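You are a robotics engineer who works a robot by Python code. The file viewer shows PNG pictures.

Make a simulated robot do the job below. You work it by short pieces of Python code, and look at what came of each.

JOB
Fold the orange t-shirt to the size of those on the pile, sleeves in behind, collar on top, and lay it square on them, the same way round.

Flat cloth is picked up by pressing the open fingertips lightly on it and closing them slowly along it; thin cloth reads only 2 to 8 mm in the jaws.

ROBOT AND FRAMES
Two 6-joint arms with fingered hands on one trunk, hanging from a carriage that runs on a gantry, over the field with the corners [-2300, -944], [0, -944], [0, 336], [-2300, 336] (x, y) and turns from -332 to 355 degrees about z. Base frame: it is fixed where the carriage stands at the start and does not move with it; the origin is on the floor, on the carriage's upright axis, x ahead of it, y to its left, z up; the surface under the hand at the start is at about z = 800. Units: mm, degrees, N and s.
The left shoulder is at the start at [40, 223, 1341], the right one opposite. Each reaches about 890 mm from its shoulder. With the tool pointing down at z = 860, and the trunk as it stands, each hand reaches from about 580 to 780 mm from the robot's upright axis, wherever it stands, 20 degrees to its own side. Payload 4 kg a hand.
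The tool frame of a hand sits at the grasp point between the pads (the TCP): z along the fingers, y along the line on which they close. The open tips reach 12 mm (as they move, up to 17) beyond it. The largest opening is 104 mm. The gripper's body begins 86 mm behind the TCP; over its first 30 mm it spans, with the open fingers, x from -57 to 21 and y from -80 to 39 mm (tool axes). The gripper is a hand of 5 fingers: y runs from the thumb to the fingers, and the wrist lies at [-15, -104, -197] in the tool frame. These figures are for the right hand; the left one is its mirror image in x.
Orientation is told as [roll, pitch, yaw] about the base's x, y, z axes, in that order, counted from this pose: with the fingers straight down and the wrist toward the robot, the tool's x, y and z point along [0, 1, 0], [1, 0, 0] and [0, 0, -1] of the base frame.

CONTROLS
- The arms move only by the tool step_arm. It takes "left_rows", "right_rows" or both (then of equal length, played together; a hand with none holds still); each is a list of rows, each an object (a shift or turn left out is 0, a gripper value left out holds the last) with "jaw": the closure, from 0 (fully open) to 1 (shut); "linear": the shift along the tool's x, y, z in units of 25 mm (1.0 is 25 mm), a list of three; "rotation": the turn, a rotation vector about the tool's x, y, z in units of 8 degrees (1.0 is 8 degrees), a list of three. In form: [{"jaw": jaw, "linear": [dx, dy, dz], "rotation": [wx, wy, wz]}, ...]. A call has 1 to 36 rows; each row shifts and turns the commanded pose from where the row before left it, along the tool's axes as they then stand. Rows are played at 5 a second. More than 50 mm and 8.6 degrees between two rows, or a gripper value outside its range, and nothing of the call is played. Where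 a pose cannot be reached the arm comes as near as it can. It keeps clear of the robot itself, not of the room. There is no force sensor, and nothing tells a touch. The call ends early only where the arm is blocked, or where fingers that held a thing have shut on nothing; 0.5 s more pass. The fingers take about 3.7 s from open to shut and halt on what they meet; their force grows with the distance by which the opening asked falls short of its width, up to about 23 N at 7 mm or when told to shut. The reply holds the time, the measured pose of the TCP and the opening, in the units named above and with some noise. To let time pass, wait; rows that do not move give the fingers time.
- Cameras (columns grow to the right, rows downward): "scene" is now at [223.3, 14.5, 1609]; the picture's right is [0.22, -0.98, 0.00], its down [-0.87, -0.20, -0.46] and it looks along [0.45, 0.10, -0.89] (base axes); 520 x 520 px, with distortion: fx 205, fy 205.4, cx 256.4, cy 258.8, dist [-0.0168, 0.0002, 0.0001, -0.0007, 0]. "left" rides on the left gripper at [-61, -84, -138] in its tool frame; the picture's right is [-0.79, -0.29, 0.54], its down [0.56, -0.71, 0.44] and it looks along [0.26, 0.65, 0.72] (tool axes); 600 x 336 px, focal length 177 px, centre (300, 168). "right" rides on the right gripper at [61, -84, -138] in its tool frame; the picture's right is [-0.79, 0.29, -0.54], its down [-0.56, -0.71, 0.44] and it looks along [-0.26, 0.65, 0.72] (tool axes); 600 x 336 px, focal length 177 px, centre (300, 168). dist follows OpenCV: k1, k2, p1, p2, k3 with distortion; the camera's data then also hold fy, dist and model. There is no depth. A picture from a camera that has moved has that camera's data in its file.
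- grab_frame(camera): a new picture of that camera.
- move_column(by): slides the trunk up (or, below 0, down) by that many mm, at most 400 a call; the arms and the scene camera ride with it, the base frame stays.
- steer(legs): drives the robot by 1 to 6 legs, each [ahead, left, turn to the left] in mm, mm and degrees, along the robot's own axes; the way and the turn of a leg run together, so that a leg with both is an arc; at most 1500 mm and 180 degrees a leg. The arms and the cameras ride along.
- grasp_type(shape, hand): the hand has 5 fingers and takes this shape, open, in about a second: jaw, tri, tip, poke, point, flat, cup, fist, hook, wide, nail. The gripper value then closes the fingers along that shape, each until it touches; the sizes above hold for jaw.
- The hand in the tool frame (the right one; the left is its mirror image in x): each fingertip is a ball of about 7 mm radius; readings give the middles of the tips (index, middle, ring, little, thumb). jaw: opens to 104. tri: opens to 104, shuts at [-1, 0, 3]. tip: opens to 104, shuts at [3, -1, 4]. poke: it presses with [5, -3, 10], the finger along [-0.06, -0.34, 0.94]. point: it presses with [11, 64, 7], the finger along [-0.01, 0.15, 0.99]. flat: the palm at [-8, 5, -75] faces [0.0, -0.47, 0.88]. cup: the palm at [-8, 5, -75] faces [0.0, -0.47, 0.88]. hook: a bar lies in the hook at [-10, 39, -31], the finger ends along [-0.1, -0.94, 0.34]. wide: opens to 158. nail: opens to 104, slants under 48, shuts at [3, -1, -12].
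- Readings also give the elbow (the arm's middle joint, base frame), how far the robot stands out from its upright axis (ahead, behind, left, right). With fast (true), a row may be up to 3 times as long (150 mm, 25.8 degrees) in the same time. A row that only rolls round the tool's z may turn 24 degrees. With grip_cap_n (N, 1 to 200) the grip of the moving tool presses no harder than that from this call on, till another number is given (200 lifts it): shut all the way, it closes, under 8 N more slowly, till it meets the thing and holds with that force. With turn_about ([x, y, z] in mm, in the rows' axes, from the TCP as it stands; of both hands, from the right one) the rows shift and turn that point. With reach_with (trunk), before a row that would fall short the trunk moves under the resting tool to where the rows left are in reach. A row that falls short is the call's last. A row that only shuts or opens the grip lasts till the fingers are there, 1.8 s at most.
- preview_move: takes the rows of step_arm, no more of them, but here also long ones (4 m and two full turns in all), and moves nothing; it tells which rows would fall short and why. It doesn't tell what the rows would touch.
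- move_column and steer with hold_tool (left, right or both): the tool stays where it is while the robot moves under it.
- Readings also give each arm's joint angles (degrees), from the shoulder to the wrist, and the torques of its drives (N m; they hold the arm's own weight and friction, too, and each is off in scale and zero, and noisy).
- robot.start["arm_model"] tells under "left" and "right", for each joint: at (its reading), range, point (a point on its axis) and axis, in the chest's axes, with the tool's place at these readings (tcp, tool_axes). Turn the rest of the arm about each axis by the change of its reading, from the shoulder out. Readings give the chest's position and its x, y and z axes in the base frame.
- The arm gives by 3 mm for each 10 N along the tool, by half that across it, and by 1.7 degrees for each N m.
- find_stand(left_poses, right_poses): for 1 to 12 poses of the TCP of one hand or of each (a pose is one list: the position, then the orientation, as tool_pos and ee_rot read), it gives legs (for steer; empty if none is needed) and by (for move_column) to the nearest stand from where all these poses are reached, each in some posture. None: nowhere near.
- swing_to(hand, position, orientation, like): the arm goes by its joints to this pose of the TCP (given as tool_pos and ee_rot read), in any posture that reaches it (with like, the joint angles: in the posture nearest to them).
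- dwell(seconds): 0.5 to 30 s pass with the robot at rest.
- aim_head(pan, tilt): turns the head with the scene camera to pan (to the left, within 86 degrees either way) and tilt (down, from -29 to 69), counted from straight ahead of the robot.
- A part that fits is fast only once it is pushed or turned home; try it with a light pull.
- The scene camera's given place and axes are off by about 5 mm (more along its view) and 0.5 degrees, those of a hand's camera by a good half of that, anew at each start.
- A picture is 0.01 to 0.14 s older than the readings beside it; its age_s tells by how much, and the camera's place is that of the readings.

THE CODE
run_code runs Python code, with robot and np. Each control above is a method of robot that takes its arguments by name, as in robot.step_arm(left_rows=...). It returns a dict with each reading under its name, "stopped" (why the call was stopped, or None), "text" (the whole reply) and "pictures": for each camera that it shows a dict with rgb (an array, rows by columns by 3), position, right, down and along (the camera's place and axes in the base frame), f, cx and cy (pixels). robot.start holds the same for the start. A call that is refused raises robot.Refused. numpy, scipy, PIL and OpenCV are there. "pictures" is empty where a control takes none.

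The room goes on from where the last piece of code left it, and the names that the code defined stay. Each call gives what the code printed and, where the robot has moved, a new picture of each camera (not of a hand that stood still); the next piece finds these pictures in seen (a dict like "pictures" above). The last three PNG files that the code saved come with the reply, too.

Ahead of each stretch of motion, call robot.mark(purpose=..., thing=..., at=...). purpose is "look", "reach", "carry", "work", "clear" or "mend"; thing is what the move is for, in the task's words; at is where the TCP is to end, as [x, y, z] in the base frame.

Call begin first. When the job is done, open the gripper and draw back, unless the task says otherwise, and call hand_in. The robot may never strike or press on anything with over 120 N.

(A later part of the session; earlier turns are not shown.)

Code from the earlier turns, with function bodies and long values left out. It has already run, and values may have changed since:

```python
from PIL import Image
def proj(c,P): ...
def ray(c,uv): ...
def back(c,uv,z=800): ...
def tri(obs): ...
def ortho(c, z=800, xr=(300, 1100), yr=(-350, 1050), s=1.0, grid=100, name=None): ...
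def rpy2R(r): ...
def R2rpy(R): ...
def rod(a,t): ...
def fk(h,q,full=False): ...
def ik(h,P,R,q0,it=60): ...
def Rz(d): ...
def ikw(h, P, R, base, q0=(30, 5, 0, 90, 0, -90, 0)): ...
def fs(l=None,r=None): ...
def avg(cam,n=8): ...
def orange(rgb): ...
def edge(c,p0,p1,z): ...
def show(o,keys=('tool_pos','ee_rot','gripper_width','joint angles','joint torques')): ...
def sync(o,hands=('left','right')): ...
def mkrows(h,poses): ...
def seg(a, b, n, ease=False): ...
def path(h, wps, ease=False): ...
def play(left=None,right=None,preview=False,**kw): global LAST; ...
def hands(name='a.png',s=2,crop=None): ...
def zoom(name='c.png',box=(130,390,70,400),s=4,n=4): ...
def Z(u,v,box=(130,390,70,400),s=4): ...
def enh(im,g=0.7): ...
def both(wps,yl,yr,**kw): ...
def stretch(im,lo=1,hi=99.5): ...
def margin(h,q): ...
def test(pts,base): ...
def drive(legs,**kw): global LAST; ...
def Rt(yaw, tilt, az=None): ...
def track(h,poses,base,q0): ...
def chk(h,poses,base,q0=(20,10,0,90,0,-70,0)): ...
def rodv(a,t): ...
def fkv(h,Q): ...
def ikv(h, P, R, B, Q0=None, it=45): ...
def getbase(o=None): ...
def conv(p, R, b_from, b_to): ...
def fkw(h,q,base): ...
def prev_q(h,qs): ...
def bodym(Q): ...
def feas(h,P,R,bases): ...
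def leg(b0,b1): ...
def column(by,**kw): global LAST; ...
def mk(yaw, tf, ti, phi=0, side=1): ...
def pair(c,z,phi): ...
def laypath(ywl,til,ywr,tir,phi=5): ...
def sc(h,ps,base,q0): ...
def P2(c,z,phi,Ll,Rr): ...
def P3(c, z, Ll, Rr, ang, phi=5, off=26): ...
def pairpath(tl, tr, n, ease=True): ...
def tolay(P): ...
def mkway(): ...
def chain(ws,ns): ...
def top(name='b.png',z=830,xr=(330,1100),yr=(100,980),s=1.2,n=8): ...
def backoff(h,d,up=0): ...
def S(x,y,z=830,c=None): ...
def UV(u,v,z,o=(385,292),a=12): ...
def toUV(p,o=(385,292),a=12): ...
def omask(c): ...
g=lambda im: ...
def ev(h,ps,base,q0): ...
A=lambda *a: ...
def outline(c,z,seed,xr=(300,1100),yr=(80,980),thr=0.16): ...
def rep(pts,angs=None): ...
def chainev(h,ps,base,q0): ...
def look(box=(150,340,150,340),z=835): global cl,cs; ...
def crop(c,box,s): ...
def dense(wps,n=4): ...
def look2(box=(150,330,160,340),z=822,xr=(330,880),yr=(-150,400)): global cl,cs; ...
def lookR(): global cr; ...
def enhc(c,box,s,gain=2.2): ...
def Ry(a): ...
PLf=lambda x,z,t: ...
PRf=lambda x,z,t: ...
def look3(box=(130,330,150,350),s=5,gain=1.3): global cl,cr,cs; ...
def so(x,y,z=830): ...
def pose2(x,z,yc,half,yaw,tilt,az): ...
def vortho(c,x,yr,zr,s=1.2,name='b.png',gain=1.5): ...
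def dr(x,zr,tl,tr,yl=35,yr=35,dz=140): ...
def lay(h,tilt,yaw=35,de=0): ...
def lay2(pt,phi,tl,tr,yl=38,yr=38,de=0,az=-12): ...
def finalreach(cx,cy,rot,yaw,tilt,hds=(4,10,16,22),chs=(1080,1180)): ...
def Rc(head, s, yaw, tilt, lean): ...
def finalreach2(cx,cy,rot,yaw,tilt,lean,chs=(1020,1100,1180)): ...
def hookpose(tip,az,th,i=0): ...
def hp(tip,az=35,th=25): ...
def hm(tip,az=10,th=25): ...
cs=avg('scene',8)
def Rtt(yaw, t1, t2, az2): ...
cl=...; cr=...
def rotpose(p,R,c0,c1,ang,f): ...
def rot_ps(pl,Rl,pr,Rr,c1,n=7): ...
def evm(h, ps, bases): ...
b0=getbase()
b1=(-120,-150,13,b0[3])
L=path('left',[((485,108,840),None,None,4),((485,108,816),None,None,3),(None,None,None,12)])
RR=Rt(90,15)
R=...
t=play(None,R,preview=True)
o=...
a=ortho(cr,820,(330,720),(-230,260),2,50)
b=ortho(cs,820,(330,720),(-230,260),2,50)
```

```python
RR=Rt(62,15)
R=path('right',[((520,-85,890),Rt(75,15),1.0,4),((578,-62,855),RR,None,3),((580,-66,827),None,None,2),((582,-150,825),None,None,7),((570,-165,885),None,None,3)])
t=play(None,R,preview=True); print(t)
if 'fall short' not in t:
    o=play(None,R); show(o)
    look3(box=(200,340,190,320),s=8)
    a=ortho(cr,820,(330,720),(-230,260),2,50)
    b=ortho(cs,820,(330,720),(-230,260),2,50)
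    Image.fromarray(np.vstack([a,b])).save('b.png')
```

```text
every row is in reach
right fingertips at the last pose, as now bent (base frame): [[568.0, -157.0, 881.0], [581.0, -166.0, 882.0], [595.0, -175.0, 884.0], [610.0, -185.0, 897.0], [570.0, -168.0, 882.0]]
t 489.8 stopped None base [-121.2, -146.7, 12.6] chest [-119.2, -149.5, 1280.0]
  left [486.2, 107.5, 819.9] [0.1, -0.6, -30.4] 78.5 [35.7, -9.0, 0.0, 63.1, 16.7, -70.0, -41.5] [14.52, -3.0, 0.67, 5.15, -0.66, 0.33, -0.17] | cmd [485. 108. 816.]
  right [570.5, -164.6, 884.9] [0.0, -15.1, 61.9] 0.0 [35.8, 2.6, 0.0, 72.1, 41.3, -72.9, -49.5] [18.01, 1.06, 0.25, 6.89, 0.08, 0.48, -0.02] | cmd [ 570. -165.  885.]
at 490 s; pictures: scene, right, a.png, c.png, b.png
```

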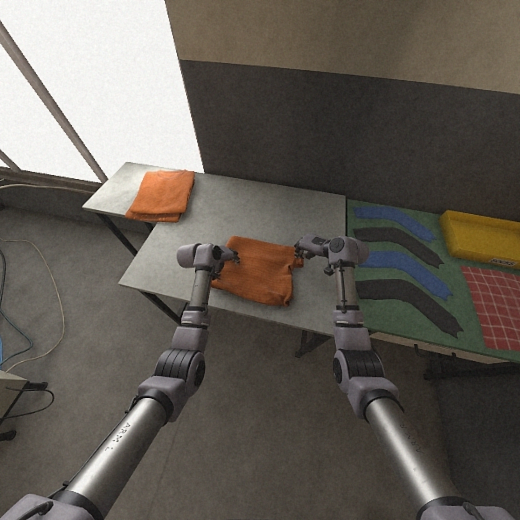

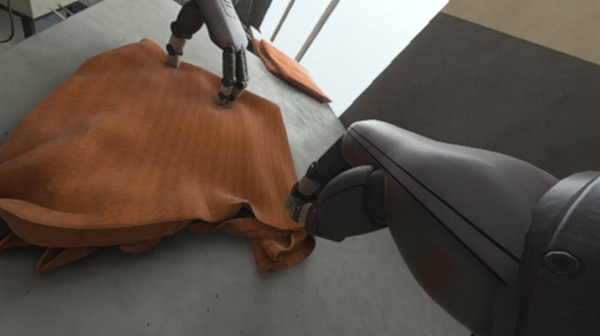

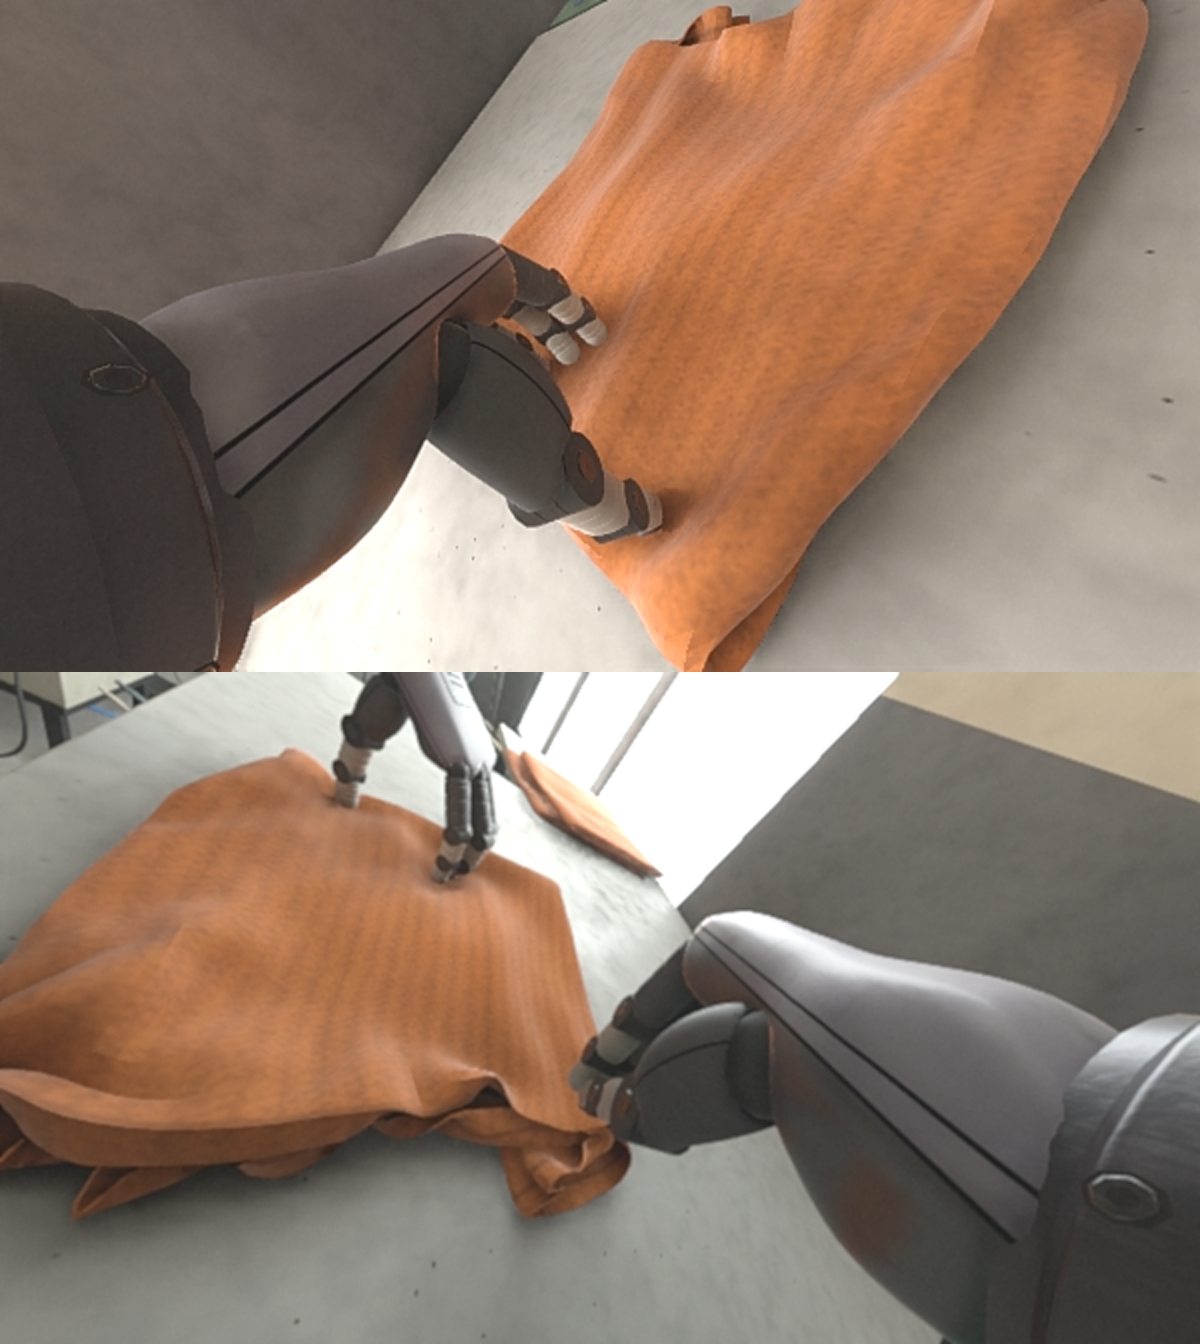

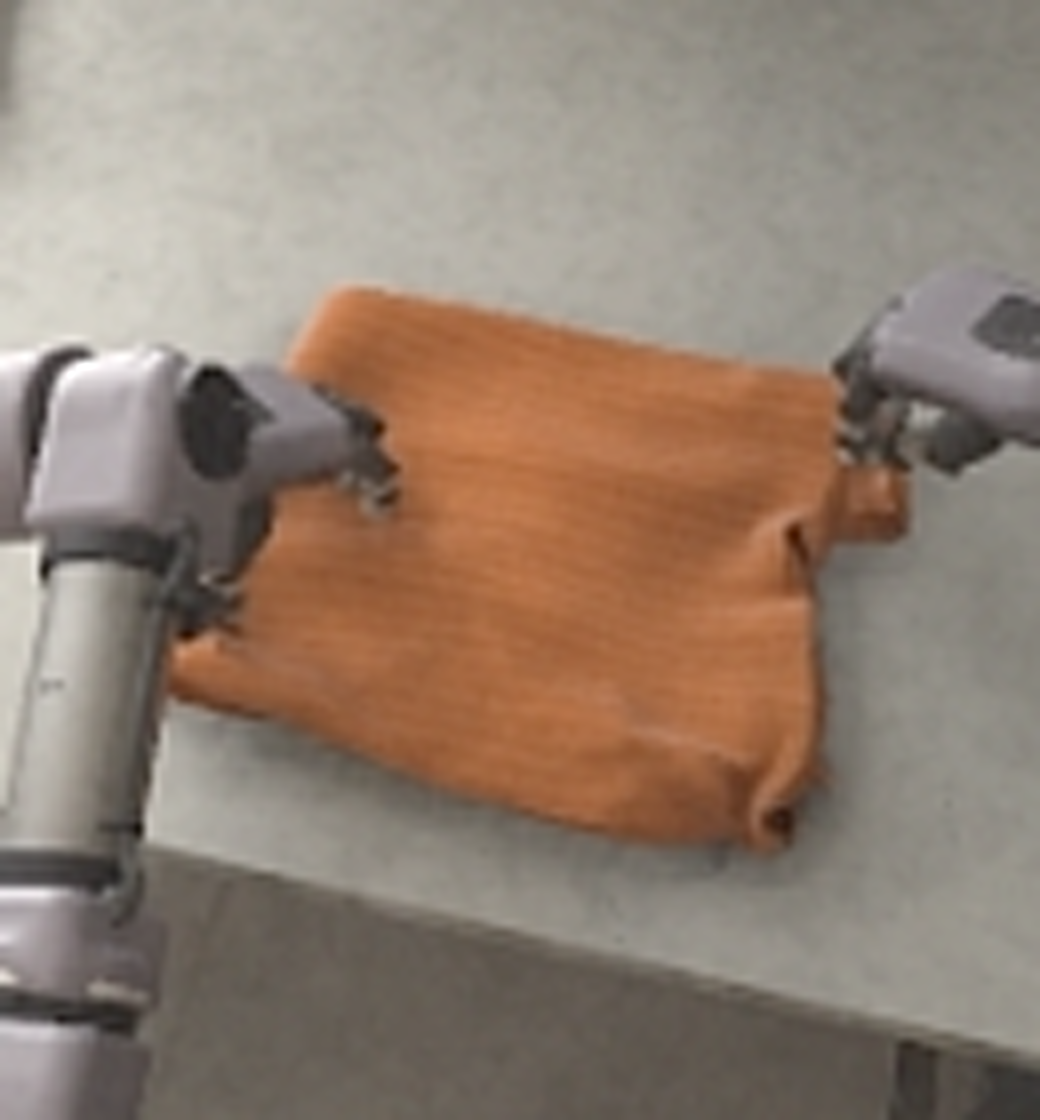

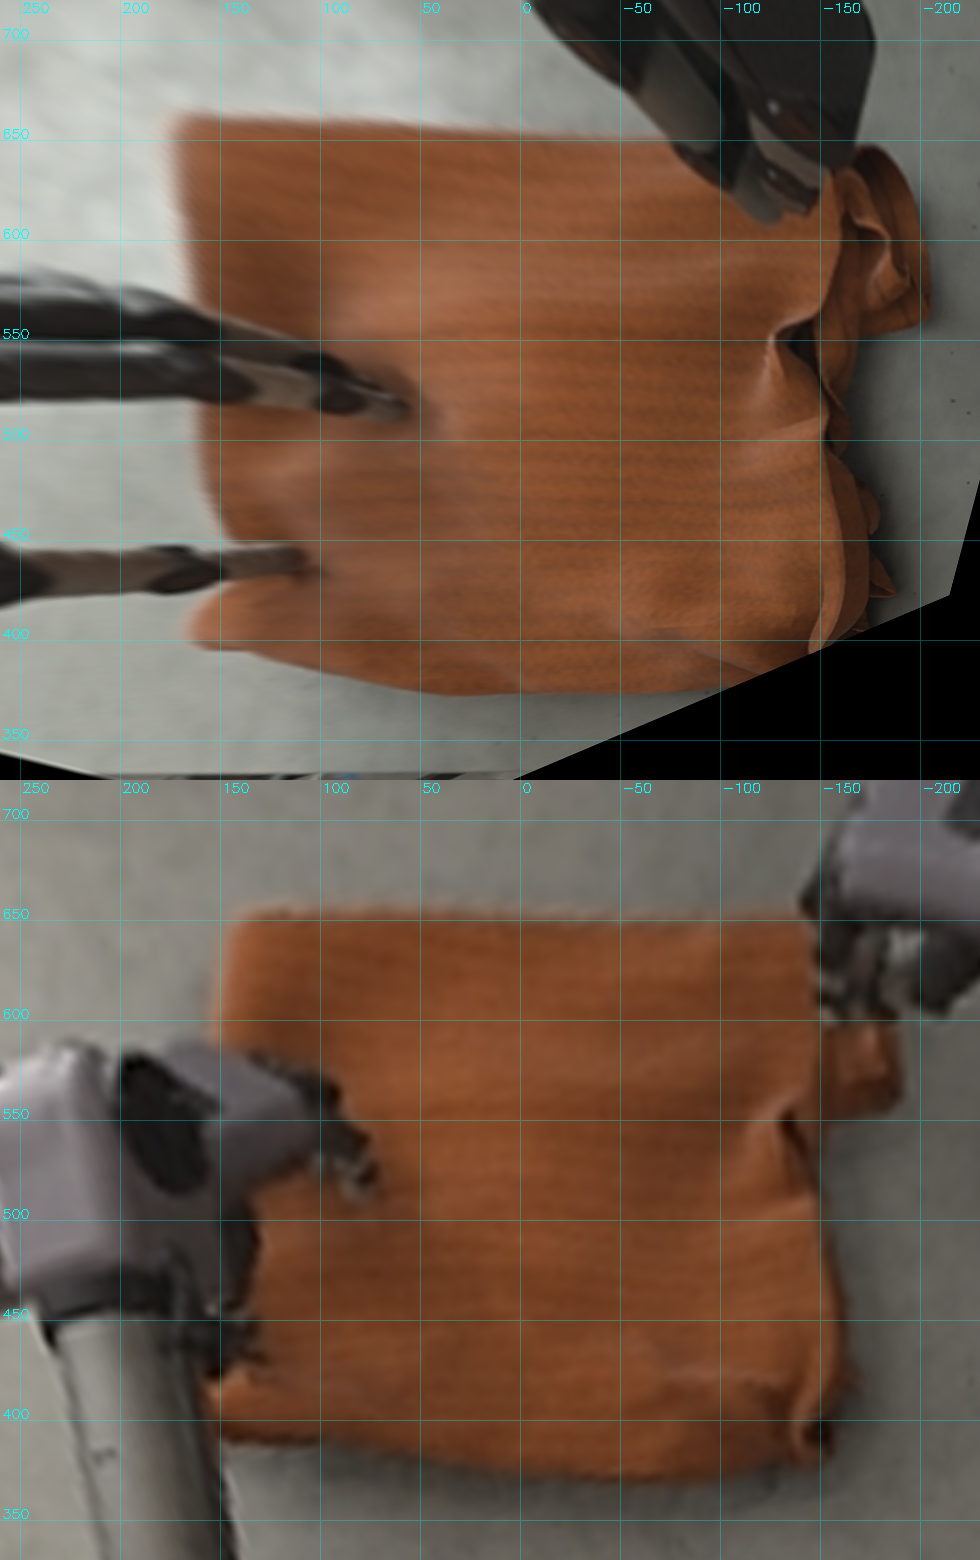

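```python
robot.mark(purpose="work",thing="orange t-shirt: ease the fold out to the pile's length",at=[530,122,825])
RL=Rt(-15,0)
L=path('left',[((488,106,850),None,0.15,3),((530,82,850),RL,0.1,4),((530,82,824),None,None,3),((530,120,824),None,None,6)])
t=play(L,None,preview=True); print(t)
if 'fall short' not in t:
    o=play(L,None); show(o)
    look3(box=(200,340,190,320),s=8)
    a=ortho(cr,820,(330,720),(-230,260),2,50)
    b=ortho(cs,820,(330,720),(-230,260),2,50)
    Image.fromarray(np.vstack([a,b])).save('b.png')
```

```text
every row is in reach
left fingertips at the last pose, as now bent (base frame): [[572.0, 97.0, 819.0], [577.0, 117.0, 819.0], [582.0, 136.0, 823.0], [587.0, 158.0, 837.0], [485.0, 131.0, 820.0]]
t 493.8 stopped None base [-121.2, -146.7, 12.6] chest [-119.5, -149.7, 1280.0]
  left [530.2, 118.6, 823.5] [0.0, -0.1, -15.0] 94.7 [42.8, -10.5, 0.0, 49.3, 7.1, -58.2, -24.9] [19.16, -2.97, 0.48, 8.22, -0.63, 0.96, -0.07] | cmd [530. 120. 824.]
  right [570.3, -165.0, 884.6] [0.0, -15.1, 61.9] 0.0 [35.9, 2.6, 0.0, 72.0, 41.4, -72.9, -49.6] [17.68, 0.33, 0.24, 7.05, -0.01, 0.51, 0.04] | cmd [ 570. -165.  885.]
at 494 s; pictures: scene, left, a.png, c.png, b.png
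```

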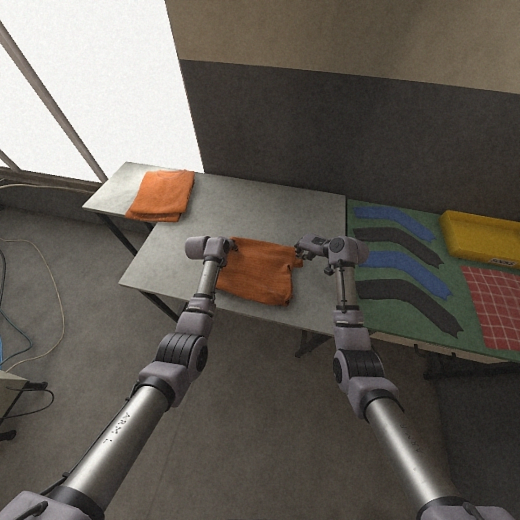

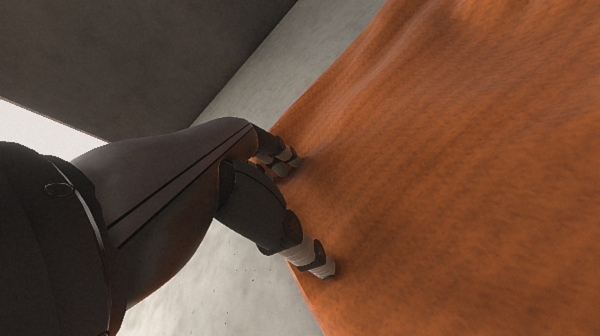

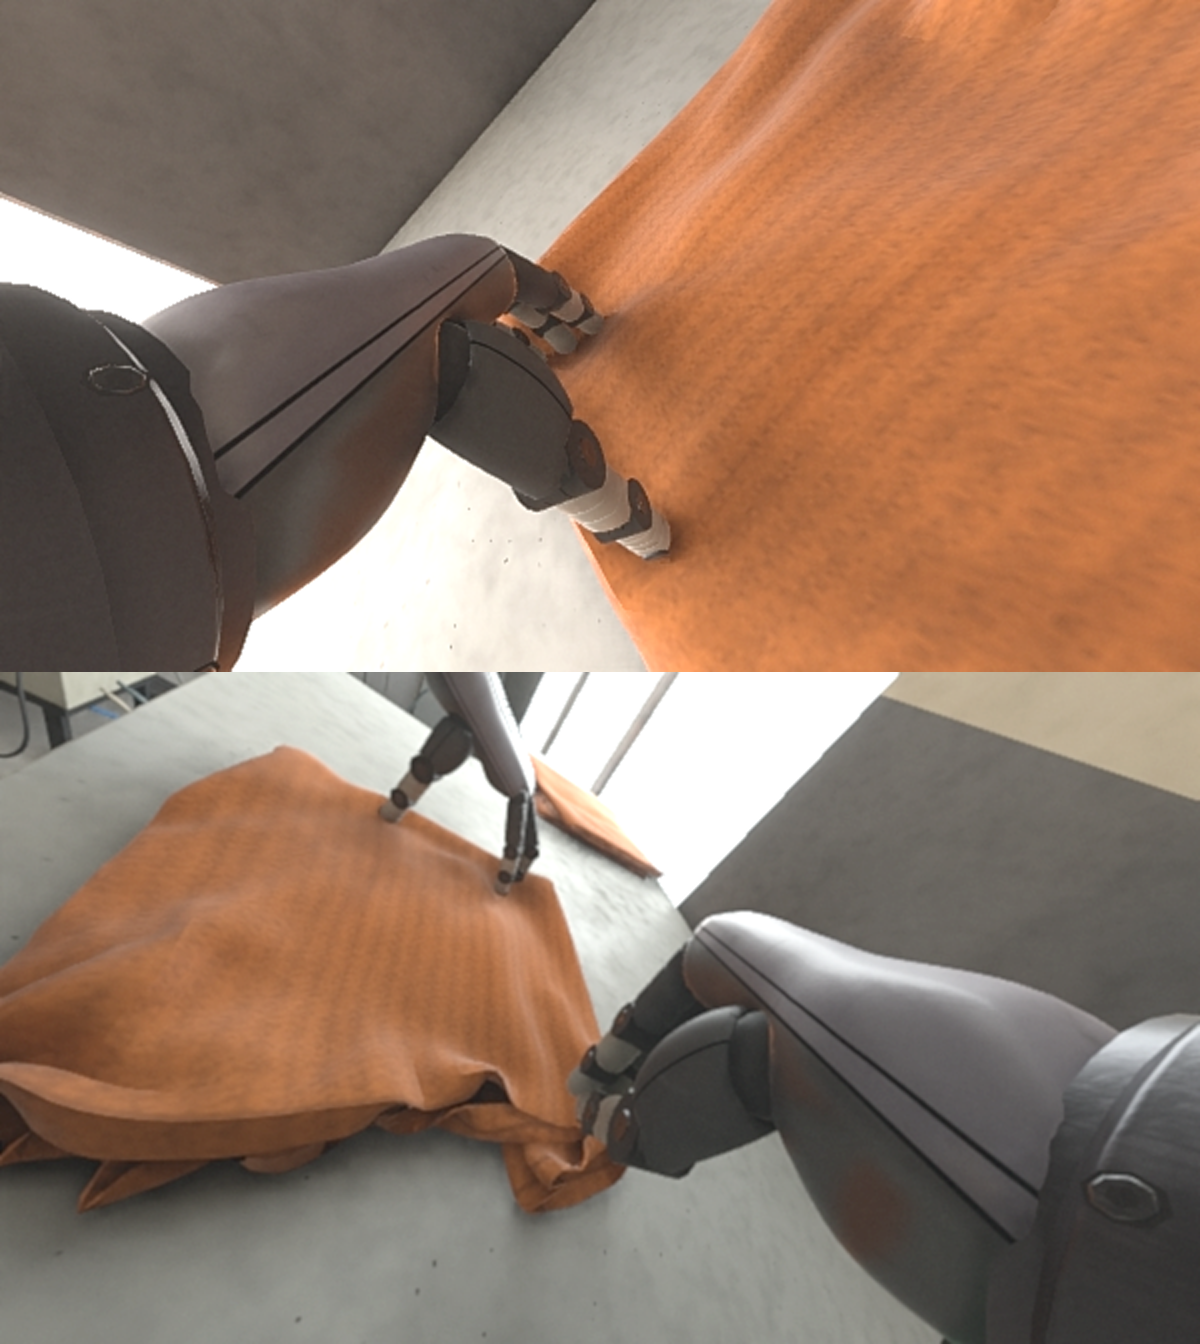

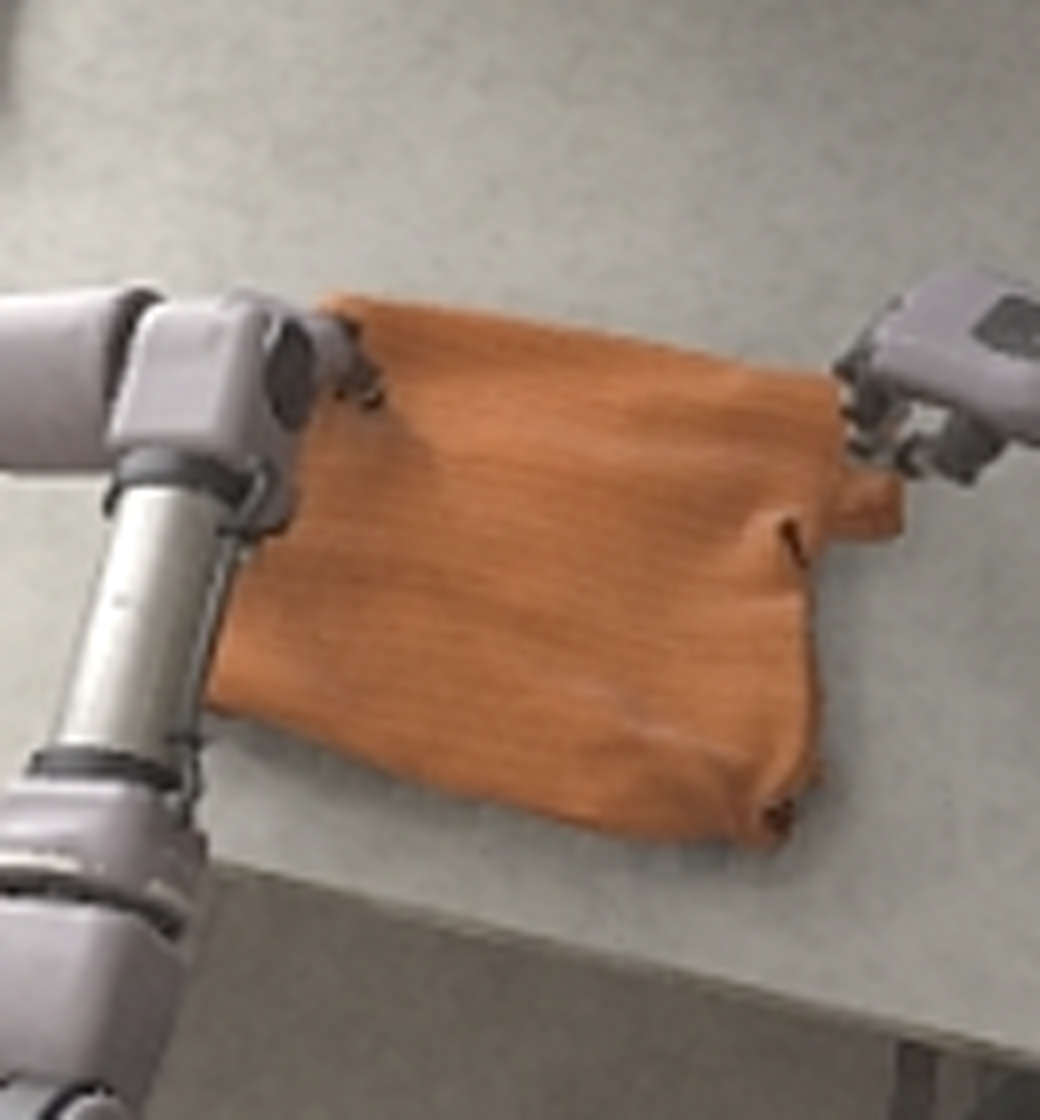

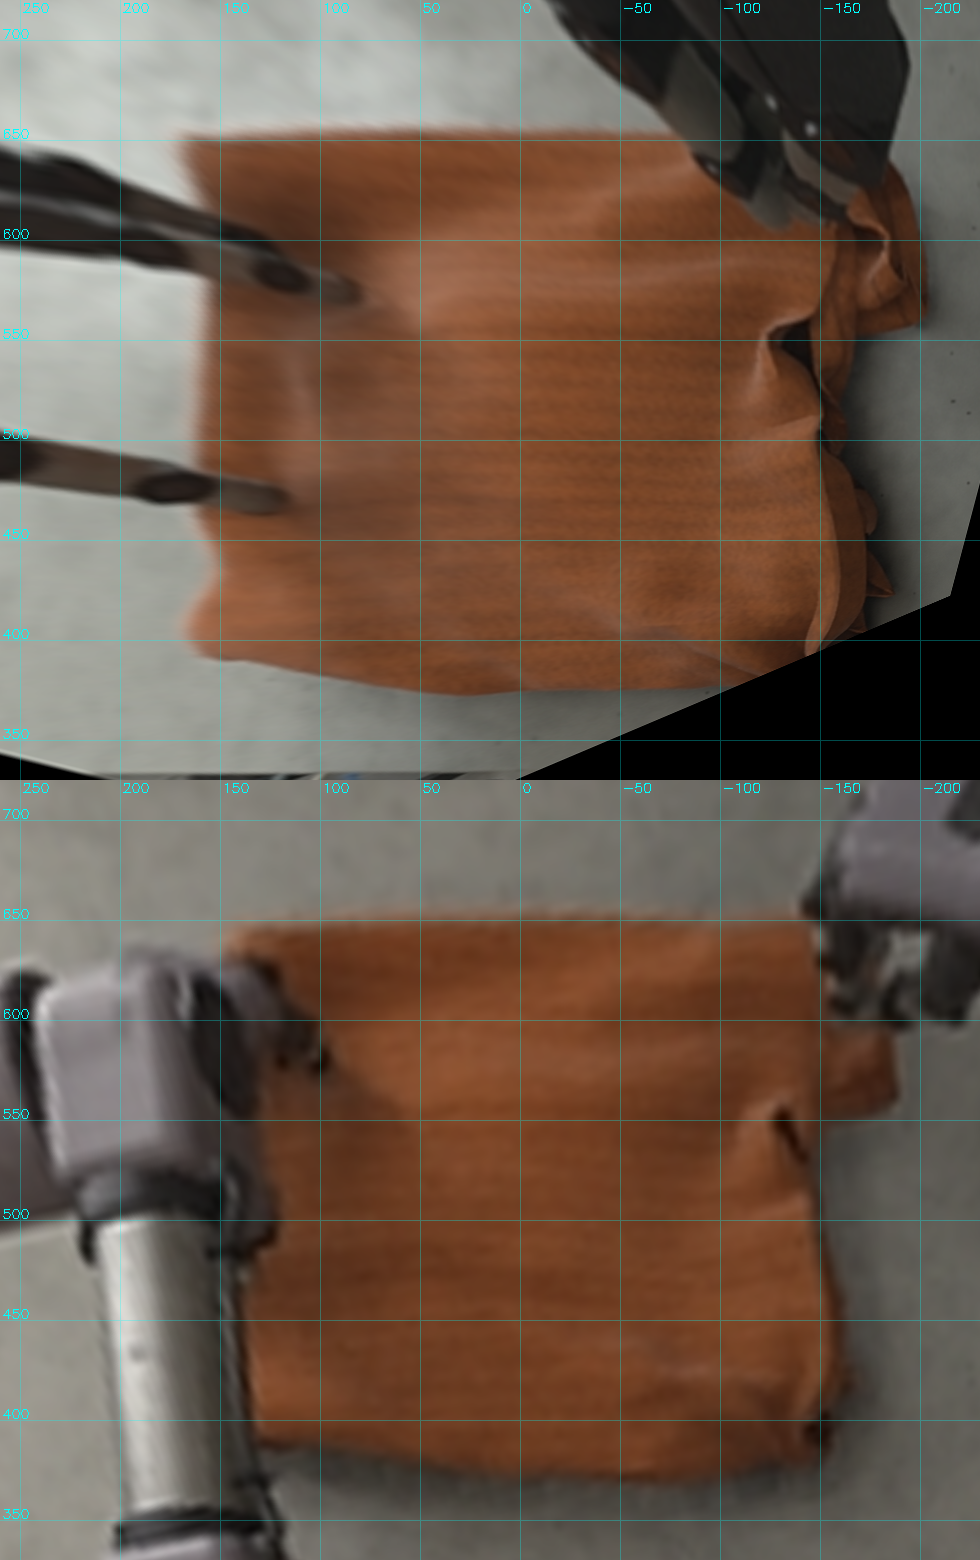

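```python
L=path('left',[((530,120,816.5),None,None,2),((530,144,816.5),None,None,5)])
t=play(L,None,preview=True); print(t)
if 'fall short' not in t:
    o=play(L,None); show(o)
    look3(box=(200,340,190,320),s=8)
    a=ortho(cr,820,(330,720),(-230,260),2,50)
    b=ortho(cs,820,(330,720),(-230,260),2,50)
    Image.fromarray(np.vstack([a,b])).save('b.png')
```

```text
every row is in reach
left fingertips at the last pose, as now bent (base frame): [[580.0, 119.0, 812.0], [585.0, 138.0, 812.0], [590.0, 159.0, 815.0], [593.0, 182.0, 832.0], [477.0, 157.0, 813.0]]
t 495.6 stopped None base [-121.2, -146.7, 12.6] chest [-119.2, -149.9, 1280.0]
  left [532.4, 140.5, 819.2] [0.0, -0.5, -15.1] 92.7 [44.2, -8.1, 0.0, 46.6, 10.3, -56.8, -27.0] [17.71, -0.6, 0.71, 5.82, -0.98, 0.52, -0.15] | cmd [530.  144.  816.5]
  right [570.8, -165.2, 884.8] [0.0, -15.1, 61.9] 0.0 [35.9, 2.6, 0.0, 72.0, 41.4, -72.8, -49.6] [17.62, 0.52, 0.18, 7.08, -0.01, 0.51, 0.05] | cmd [ 570. -165.  885.]
at 496 s; pictures: scene, left, a.png, c.png, b.png
```

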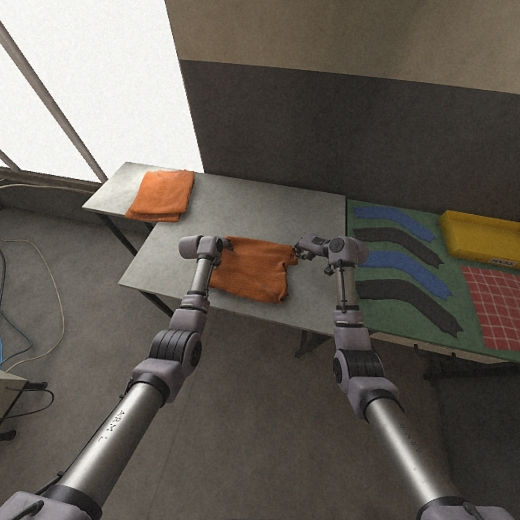

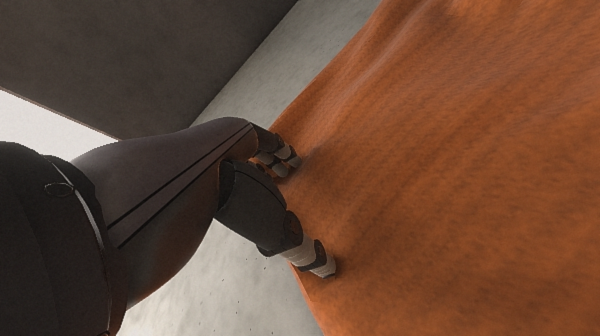

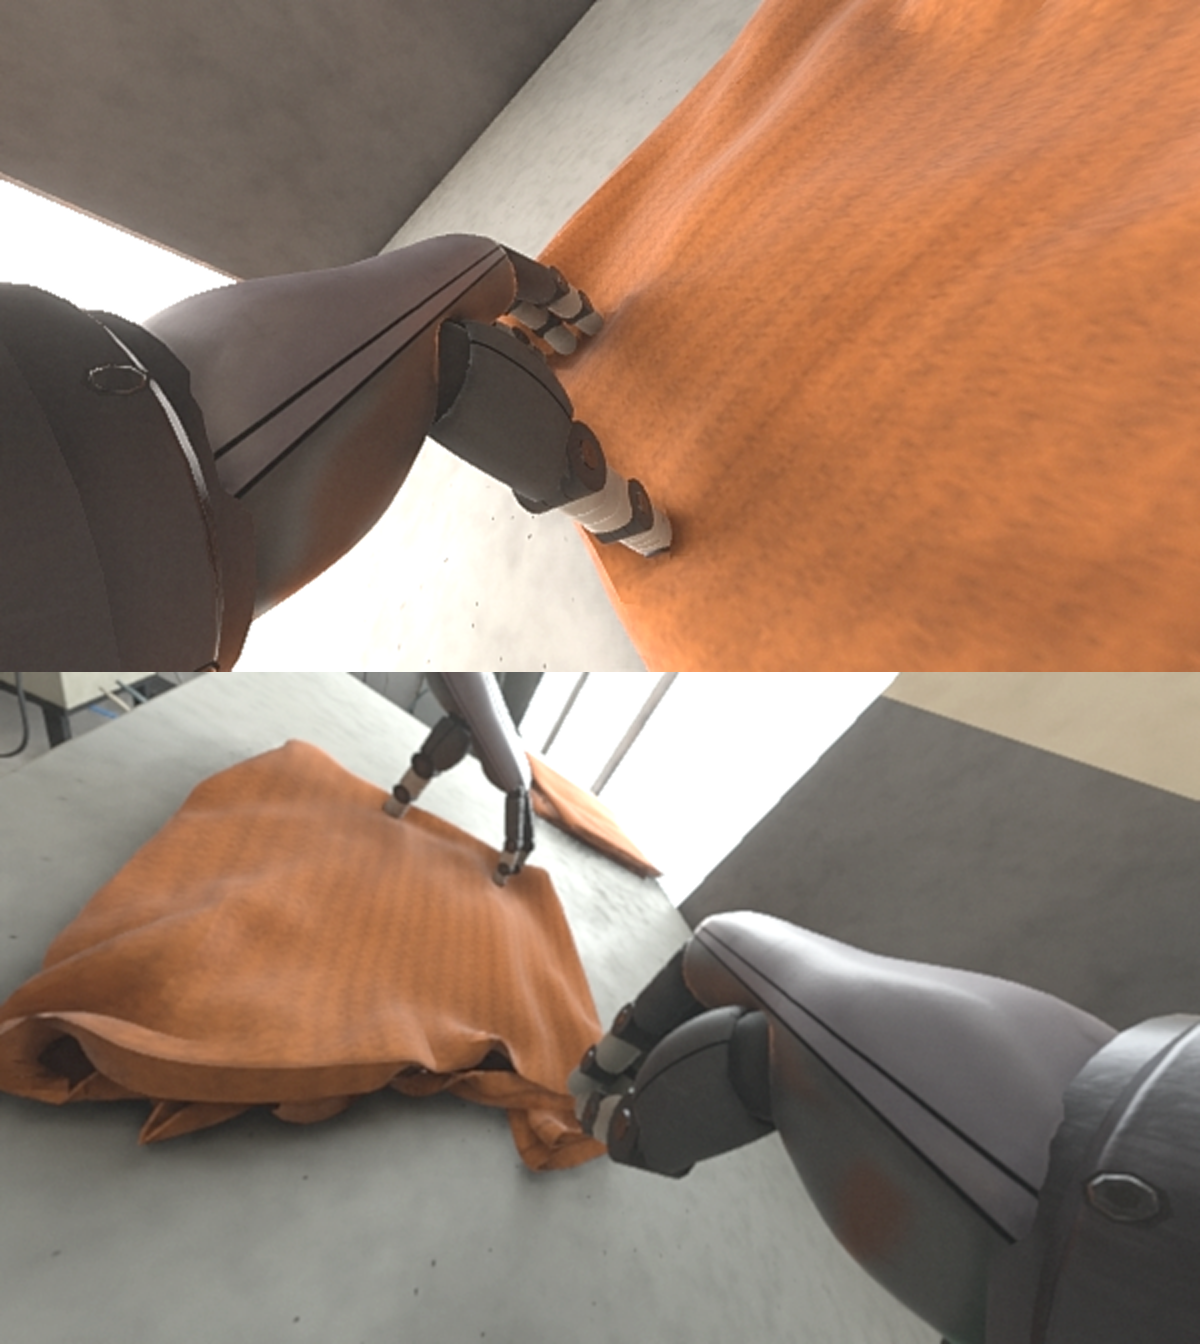

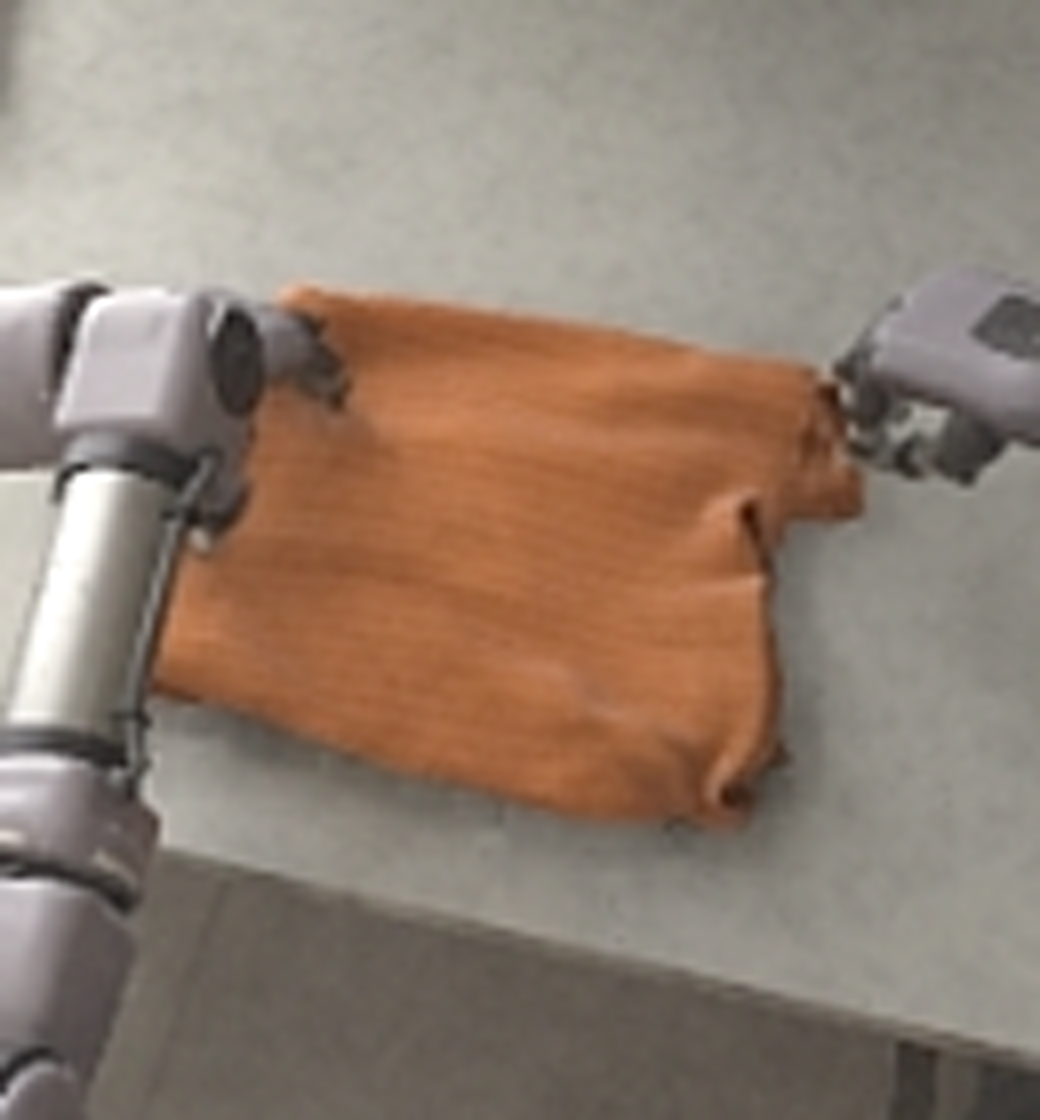

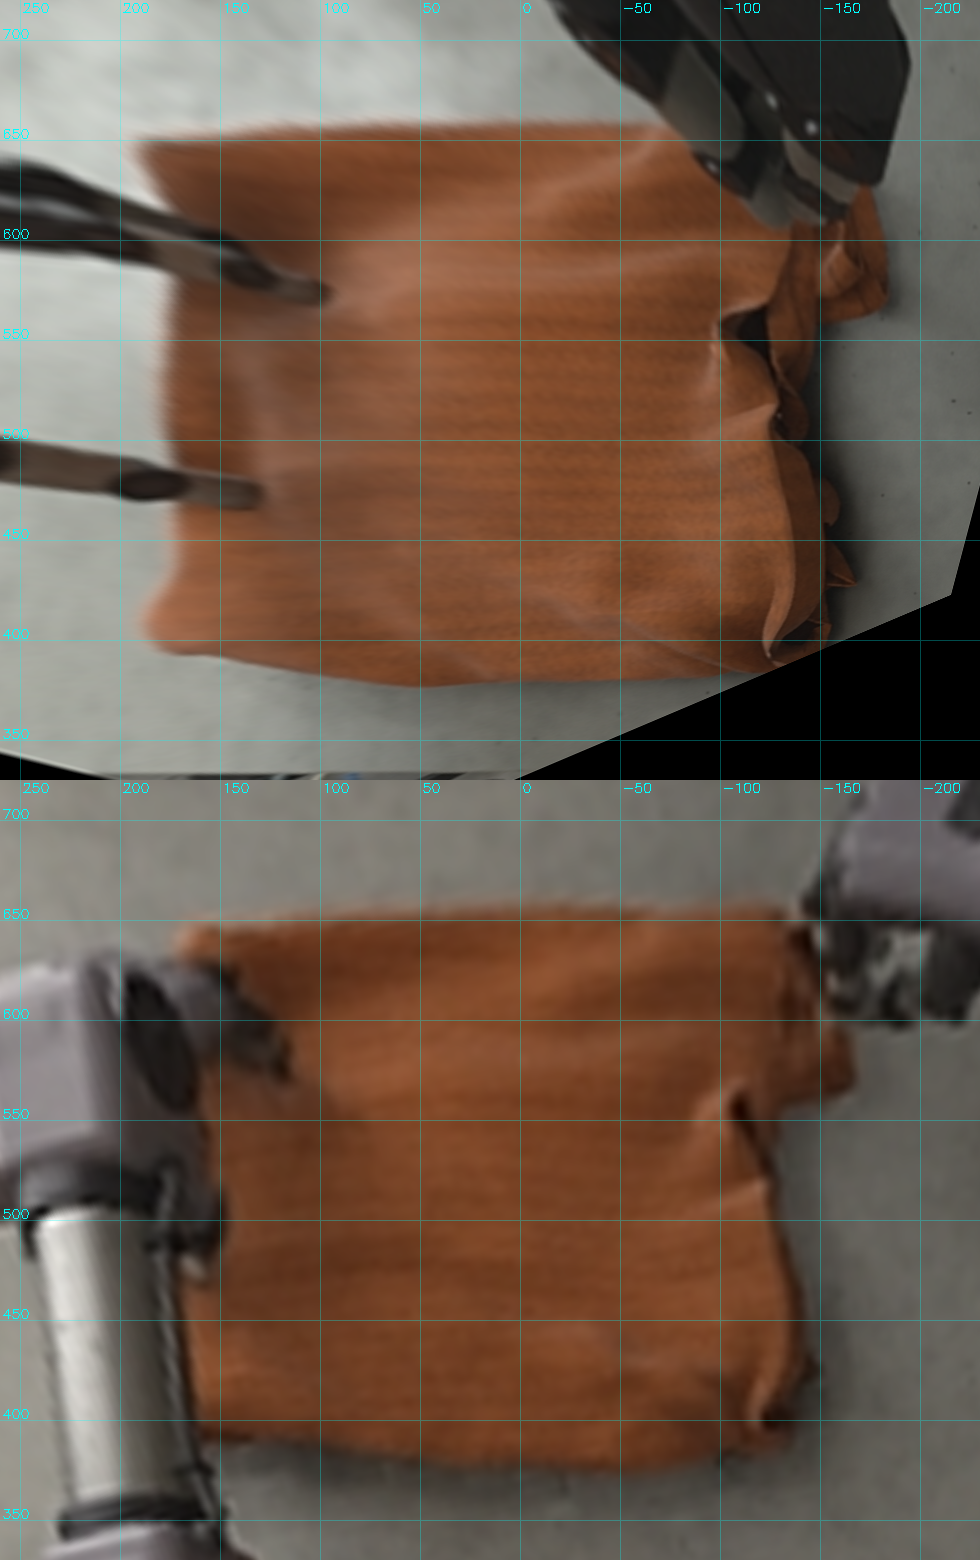

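```python
O=A(517,15,0)
def bp(p,R,ang,c):
    return A(c[0],c[1],0)+Rz(ang)@(np.array(p,float)-O),Rz(ang)@R
b=getbase()
out=[]
for ly in (15,0,-15):
 for ry,rt in ((75,0),(60,0),(45,0),(60,8),(75,8)):
  for pr in (A(575,-65,818),A(560,-70,818)):
   pl=A(455,115,818)
   for al,c in ((-40,(505,0)),(-45,(505,0)),(-45,(490,-15)),(-50,(490,-15)),(-45,(490,10))):
    fs=np.linspace(0,1,4)
    l=[bp(pl,Rt(ly,0),al*f,O[:2]*(1-f)+np.array(c)*f) for f in fs]
    r=[bp(pr,Rt(ry,rt),al*f,O[:2]*(1-f)+np.array(c)*f) for f in fs]
    ml=evm('left',l,[b])[0][0]; mr=evm('right',r,[b])[0][0]
    out.append((round(min(ml.min(),mr.min()),1),ly,ry,rt,pr,al,c,np.round(ml),np.round(mr)))
out.sort(key=lambda t:-t[0])
for r in out[:25]: print(*r)
```

```text
-4.9 0 60 0 [575. -65. 818.] -45 (490, -15) [-2.  4.  9. 14.] [11.  3. -4. -5.]
-5.3 15 60 0 [575. -65. 818.] -45 (505, 0) [-5.  1.  7. 13.] [11.  4. -4. -5.]
-5.3 15 60 0 [575. -65. 818.] -45 (490, -15) [-5.  0.  5. 10.] [11.  3. -4. -5.]
-5.7 15 60 0 [560. -70. 818.] -40 (505, 0) [-5.  0.  6. 11.] [ 9.  3. -5. -6.]
-5.7 0 60 0 [560. -70. 818.] -40 (505, 0) [-2.  4. 10. 15.] [ 9.  3. -5. -6.]
-6.9 0 60 0 [575. -65. 818.] -45 (505, 0) [-2.  5. 11. -7.] [11.  4. -4. -5.]
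-7.1 15 75 8 [575. -65. 818.] -40 (505, 0) [-5.  0.  6. 11.] [-7.  9.  2. -6.]
-7.1 0 75 8 [575. -65. 818.] -40 (505, 0) [-2.  4. 10. 15.] [-7.  9.  2. -6.]
-7.6 15 75 0 [560. -70. 818.] -40 (505, 0) [-5.  0.  6. 11.] [14.  7. -0. -8.]
-7.6 0 75 0 [560. -70. 818.] -40 (505, 0) [-2.  4. 10. 15.] [14.  7. -0. -8.]
-8.3 15 75 8 [560. -70. 818.] -40 (505, 0) [-5.  0.  6. 11.] [15.  7. -1. -8.]
-8.3 0 75 8 [560. -70. 818.] -40 (505, 0) [-2.  4. 10. 15.] [15.  7. -1. -8.]
-8.8 15 60 0 [575. -65. 818.] -40 (505, 0) [-5.  0.  6. 11.] [11.  5. -2. -9.]
-8.8 15 75 8 [575. -65. 818.] -45 (505, 0) [-5.  1.  7. 13.] [-7.  8. -0. -9.]
-8.8 0 60 0 [575. -65. 818.] -40 (505, 0) [-2.  4. 10. 15.] [11.  5. -2. -9.]
-8.8 0 75 8 [575. -65. 818.] -45 (505, 0) [-2.  5. 11. -7.] [-7.  8. -0. -9.]
-9.1 15 75 8 [575. -65. 818.] -45 (490, -15) [-5.  0.  5. 10.] [-7.  8. -1. -9.]
-9.1 0 75 8 [575. -65. 818.] -45 (490, -15) [-2.  4.  9. 14.] [-7.  8. -1. -9.]
-10.1 15 75 0 [560. -70. 818.] -45 (505, 0) [-5.  1.  7. 13.] [ 14.   6.  -2. -10.]
-10.1 0 75 0 [560. -70. 818.] -45 (505, 0) [-2.  5. 11. -7.] [ 14.   6.  -2. -10.]
-10.6 15 75 0 [560. -70. 818.] -45 (490, -15) [-5.  0.  5. 10.] [ 14.   6.  -3. -11.]
-10.6 15 60 8 [575. -65. 818.] -40 (505, 0) [-5.  0.  6. 11.] [ 11.   4.  -4. -11.]
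-10.6 0 75 0 [560. -70. 818.] -45 (490, -15) [-2.  4.  9. 14.] [ 14.   6.  -3. -11.]
-10.6 0 60 8 [575. -65. 818.] -40 (505, 0) [-2.  4. 10. 15.] [ 11.   4.  -4. -11.]
-10.8 -15 75 0 [560. -70. 818.] -40 (505, 0) [  2.   9.  14. -11.] [14.  7. -0. -8.]
at 496 s; pictures: none, as the robot has not moved
```

```python
b=getbase()
outL=[];outR=[]
for al,c in ((-35,(505,0)),(-40,(505,0)),(-40,(505,-25)),(-40,(517,-25)),(-45,(505,-25)),(-45,(520,-25)),(-45,(505,-45)),(-40,(505,-45))):
  fs=np.linspace(0,1,4); bl=[];br=[]
  for pl in (A(440,130,818),A(455,135,818),A(430,115,818)):
    for ly in (10,0,-15,-30):
      l=[bp(pl,Rt(ly,0),al*f,O[:2]*(1-f)+np.array(c)*f) for f in fs]; m=evm('left',l,[b])[0][0]; bl.append((round(m.min(),1),pl,ly,np.round(m)))
  for pr in (A(590,-70,818),A(580,-80,818),A(600,-60,818)):
    for ry in (75,60,50):
      r=[bp(pr,Rt(ry,0),al*f,O[:2]*(1-f)+np.array(c)*f) for f in fs]; m=evm('right',r,[b])[0][0]; br.append((round(m.min(),1),pr,ry,np.round(m)))
  bl.sort(key=lambda t:-t[0]);br.sort(key=lambda t:-t[0])
  print(al,c,'L',*bl[0],'R',*br[0])
```

```text
-35 (505, 0) L 3.3 [440. 130. 818.] -15 [ 3.  9. 14. 20.] R -5.7 [590. -70. 818.] 60 [-6.  8.  2. -4.]
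-40 (505, 0) L 0.7 [430. 115. 818.] -15 [ 1.  8. 14. 20.] R -6.7 [590. -70. 818.] 60 [-6.  7.  0. -7.]
-40 (505, -25) L 0.8 [455. 135. 818.] 0 [ 1.  6. 11. 16.] R -5.7 [590. -70. 818.] 60 [-6.  7.  2. -4.]
-40 (517, -25) L -0.7 [440. 130. 818.] 0 [-1.  5. 10. 16.] R -4.5 [580. -80. 818.] 60 [13.  7.  1. -5.]
-45 (505, -25) L -1.7 [455. 135. 818.] 10 [-2.  4. 10. 13.] R -6.7 [590. -70. 818.] 60 [-6.  7. -0. -7.]
-45 (520, -25) L -3.4 [430. 115. 818.] 0 [-3.  3. 10. 17.] R -5.7 [590. -70. 818.] 60 [-6.  7.  1. -5.]
-45 (505, -45) L -0.7 [440. 130. 818.] 0 [-1.  5. 10. 15.] R -5.7 [590. -70. 818.] 60 [-6.  7.  1. -5.]
-40 (505, -45) L 0.8 [455. 135. 818.] 0 [ 1.  5.  9. 14.] R -3.8 [580. -80. 818.] 60 [13.  7.  1. -4.]
at 496 s; pictures: none, as the robot has not moved
```

```python
robot.mark(purpose="reach",thing="orange t-shirt: press the collar end",at=[555,-62,818])
R=path('right',[((560,-80,880),Rt(65,5),0.55,5),((555,-62,845),Rt(65,0),0.3,4),((555,-62,818),None,None,4)])
t=play(None,R,preview=True); print(t)
if 'fall short' not in t:
    o=play(None,R); show(o)
    def base_about(b,c0,c1,ang):
        v=Rz(ang)@A(b[0]-c0[0],b[1]-c0[1],0); return (c1[0]+v[0],c1[1]+v[1],b[2]+ang,b[3])
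    b0=getbase(); b1=base_about(b0,(517,15),(510,7),-15); print(b1,leg(b0,b1))
    look3(box=(200,340,190,320),s=8)
```

```text
every row is in reach
right fingertips at the last pose, as now bent (base frame): [[551.0, -58.0, 813.0], [566.0, -64.0, 813.0], [580.0, -71.0, 817.0], [597.0, -77.0, 829.0], [554.0, -70.0, 816.0]]
t 498.8 stopped None base [-121.2, -146.7, 12.6] chest [-119.1, -149.7, 1280.0]
  left [531.9, 141.6, 818.9] [0.0, -0.5, -15.0] 92.7 [44.1, -8.0, 0.0, 46.7, 10.3, -56.9, -27.1] [17.64, -1.76, 0.74, 6.38, -0.7, 0.43, -0.18] | cmd [530.  144.  816.5]
  right [556.6, -62.2, 819.3] [0.0, -0.4, 65.2] 72.6 [48.7, -11.5, 0.0, 39.7, 20.5, -63.0, -50.6] [17.9, -3.33, 0.27, 5.92, -0.57, 0.2, 0.05] | cmd [555. -62. 818.]
(np.float64(-147.05291483086148), np.float64(12.546810999903908), -2.1492569032186157, 1280.0) [-12.737550298470403, 164.61620350598827, -15.0]
at 499 s; pictures: scene, right, a.png, c.png
```

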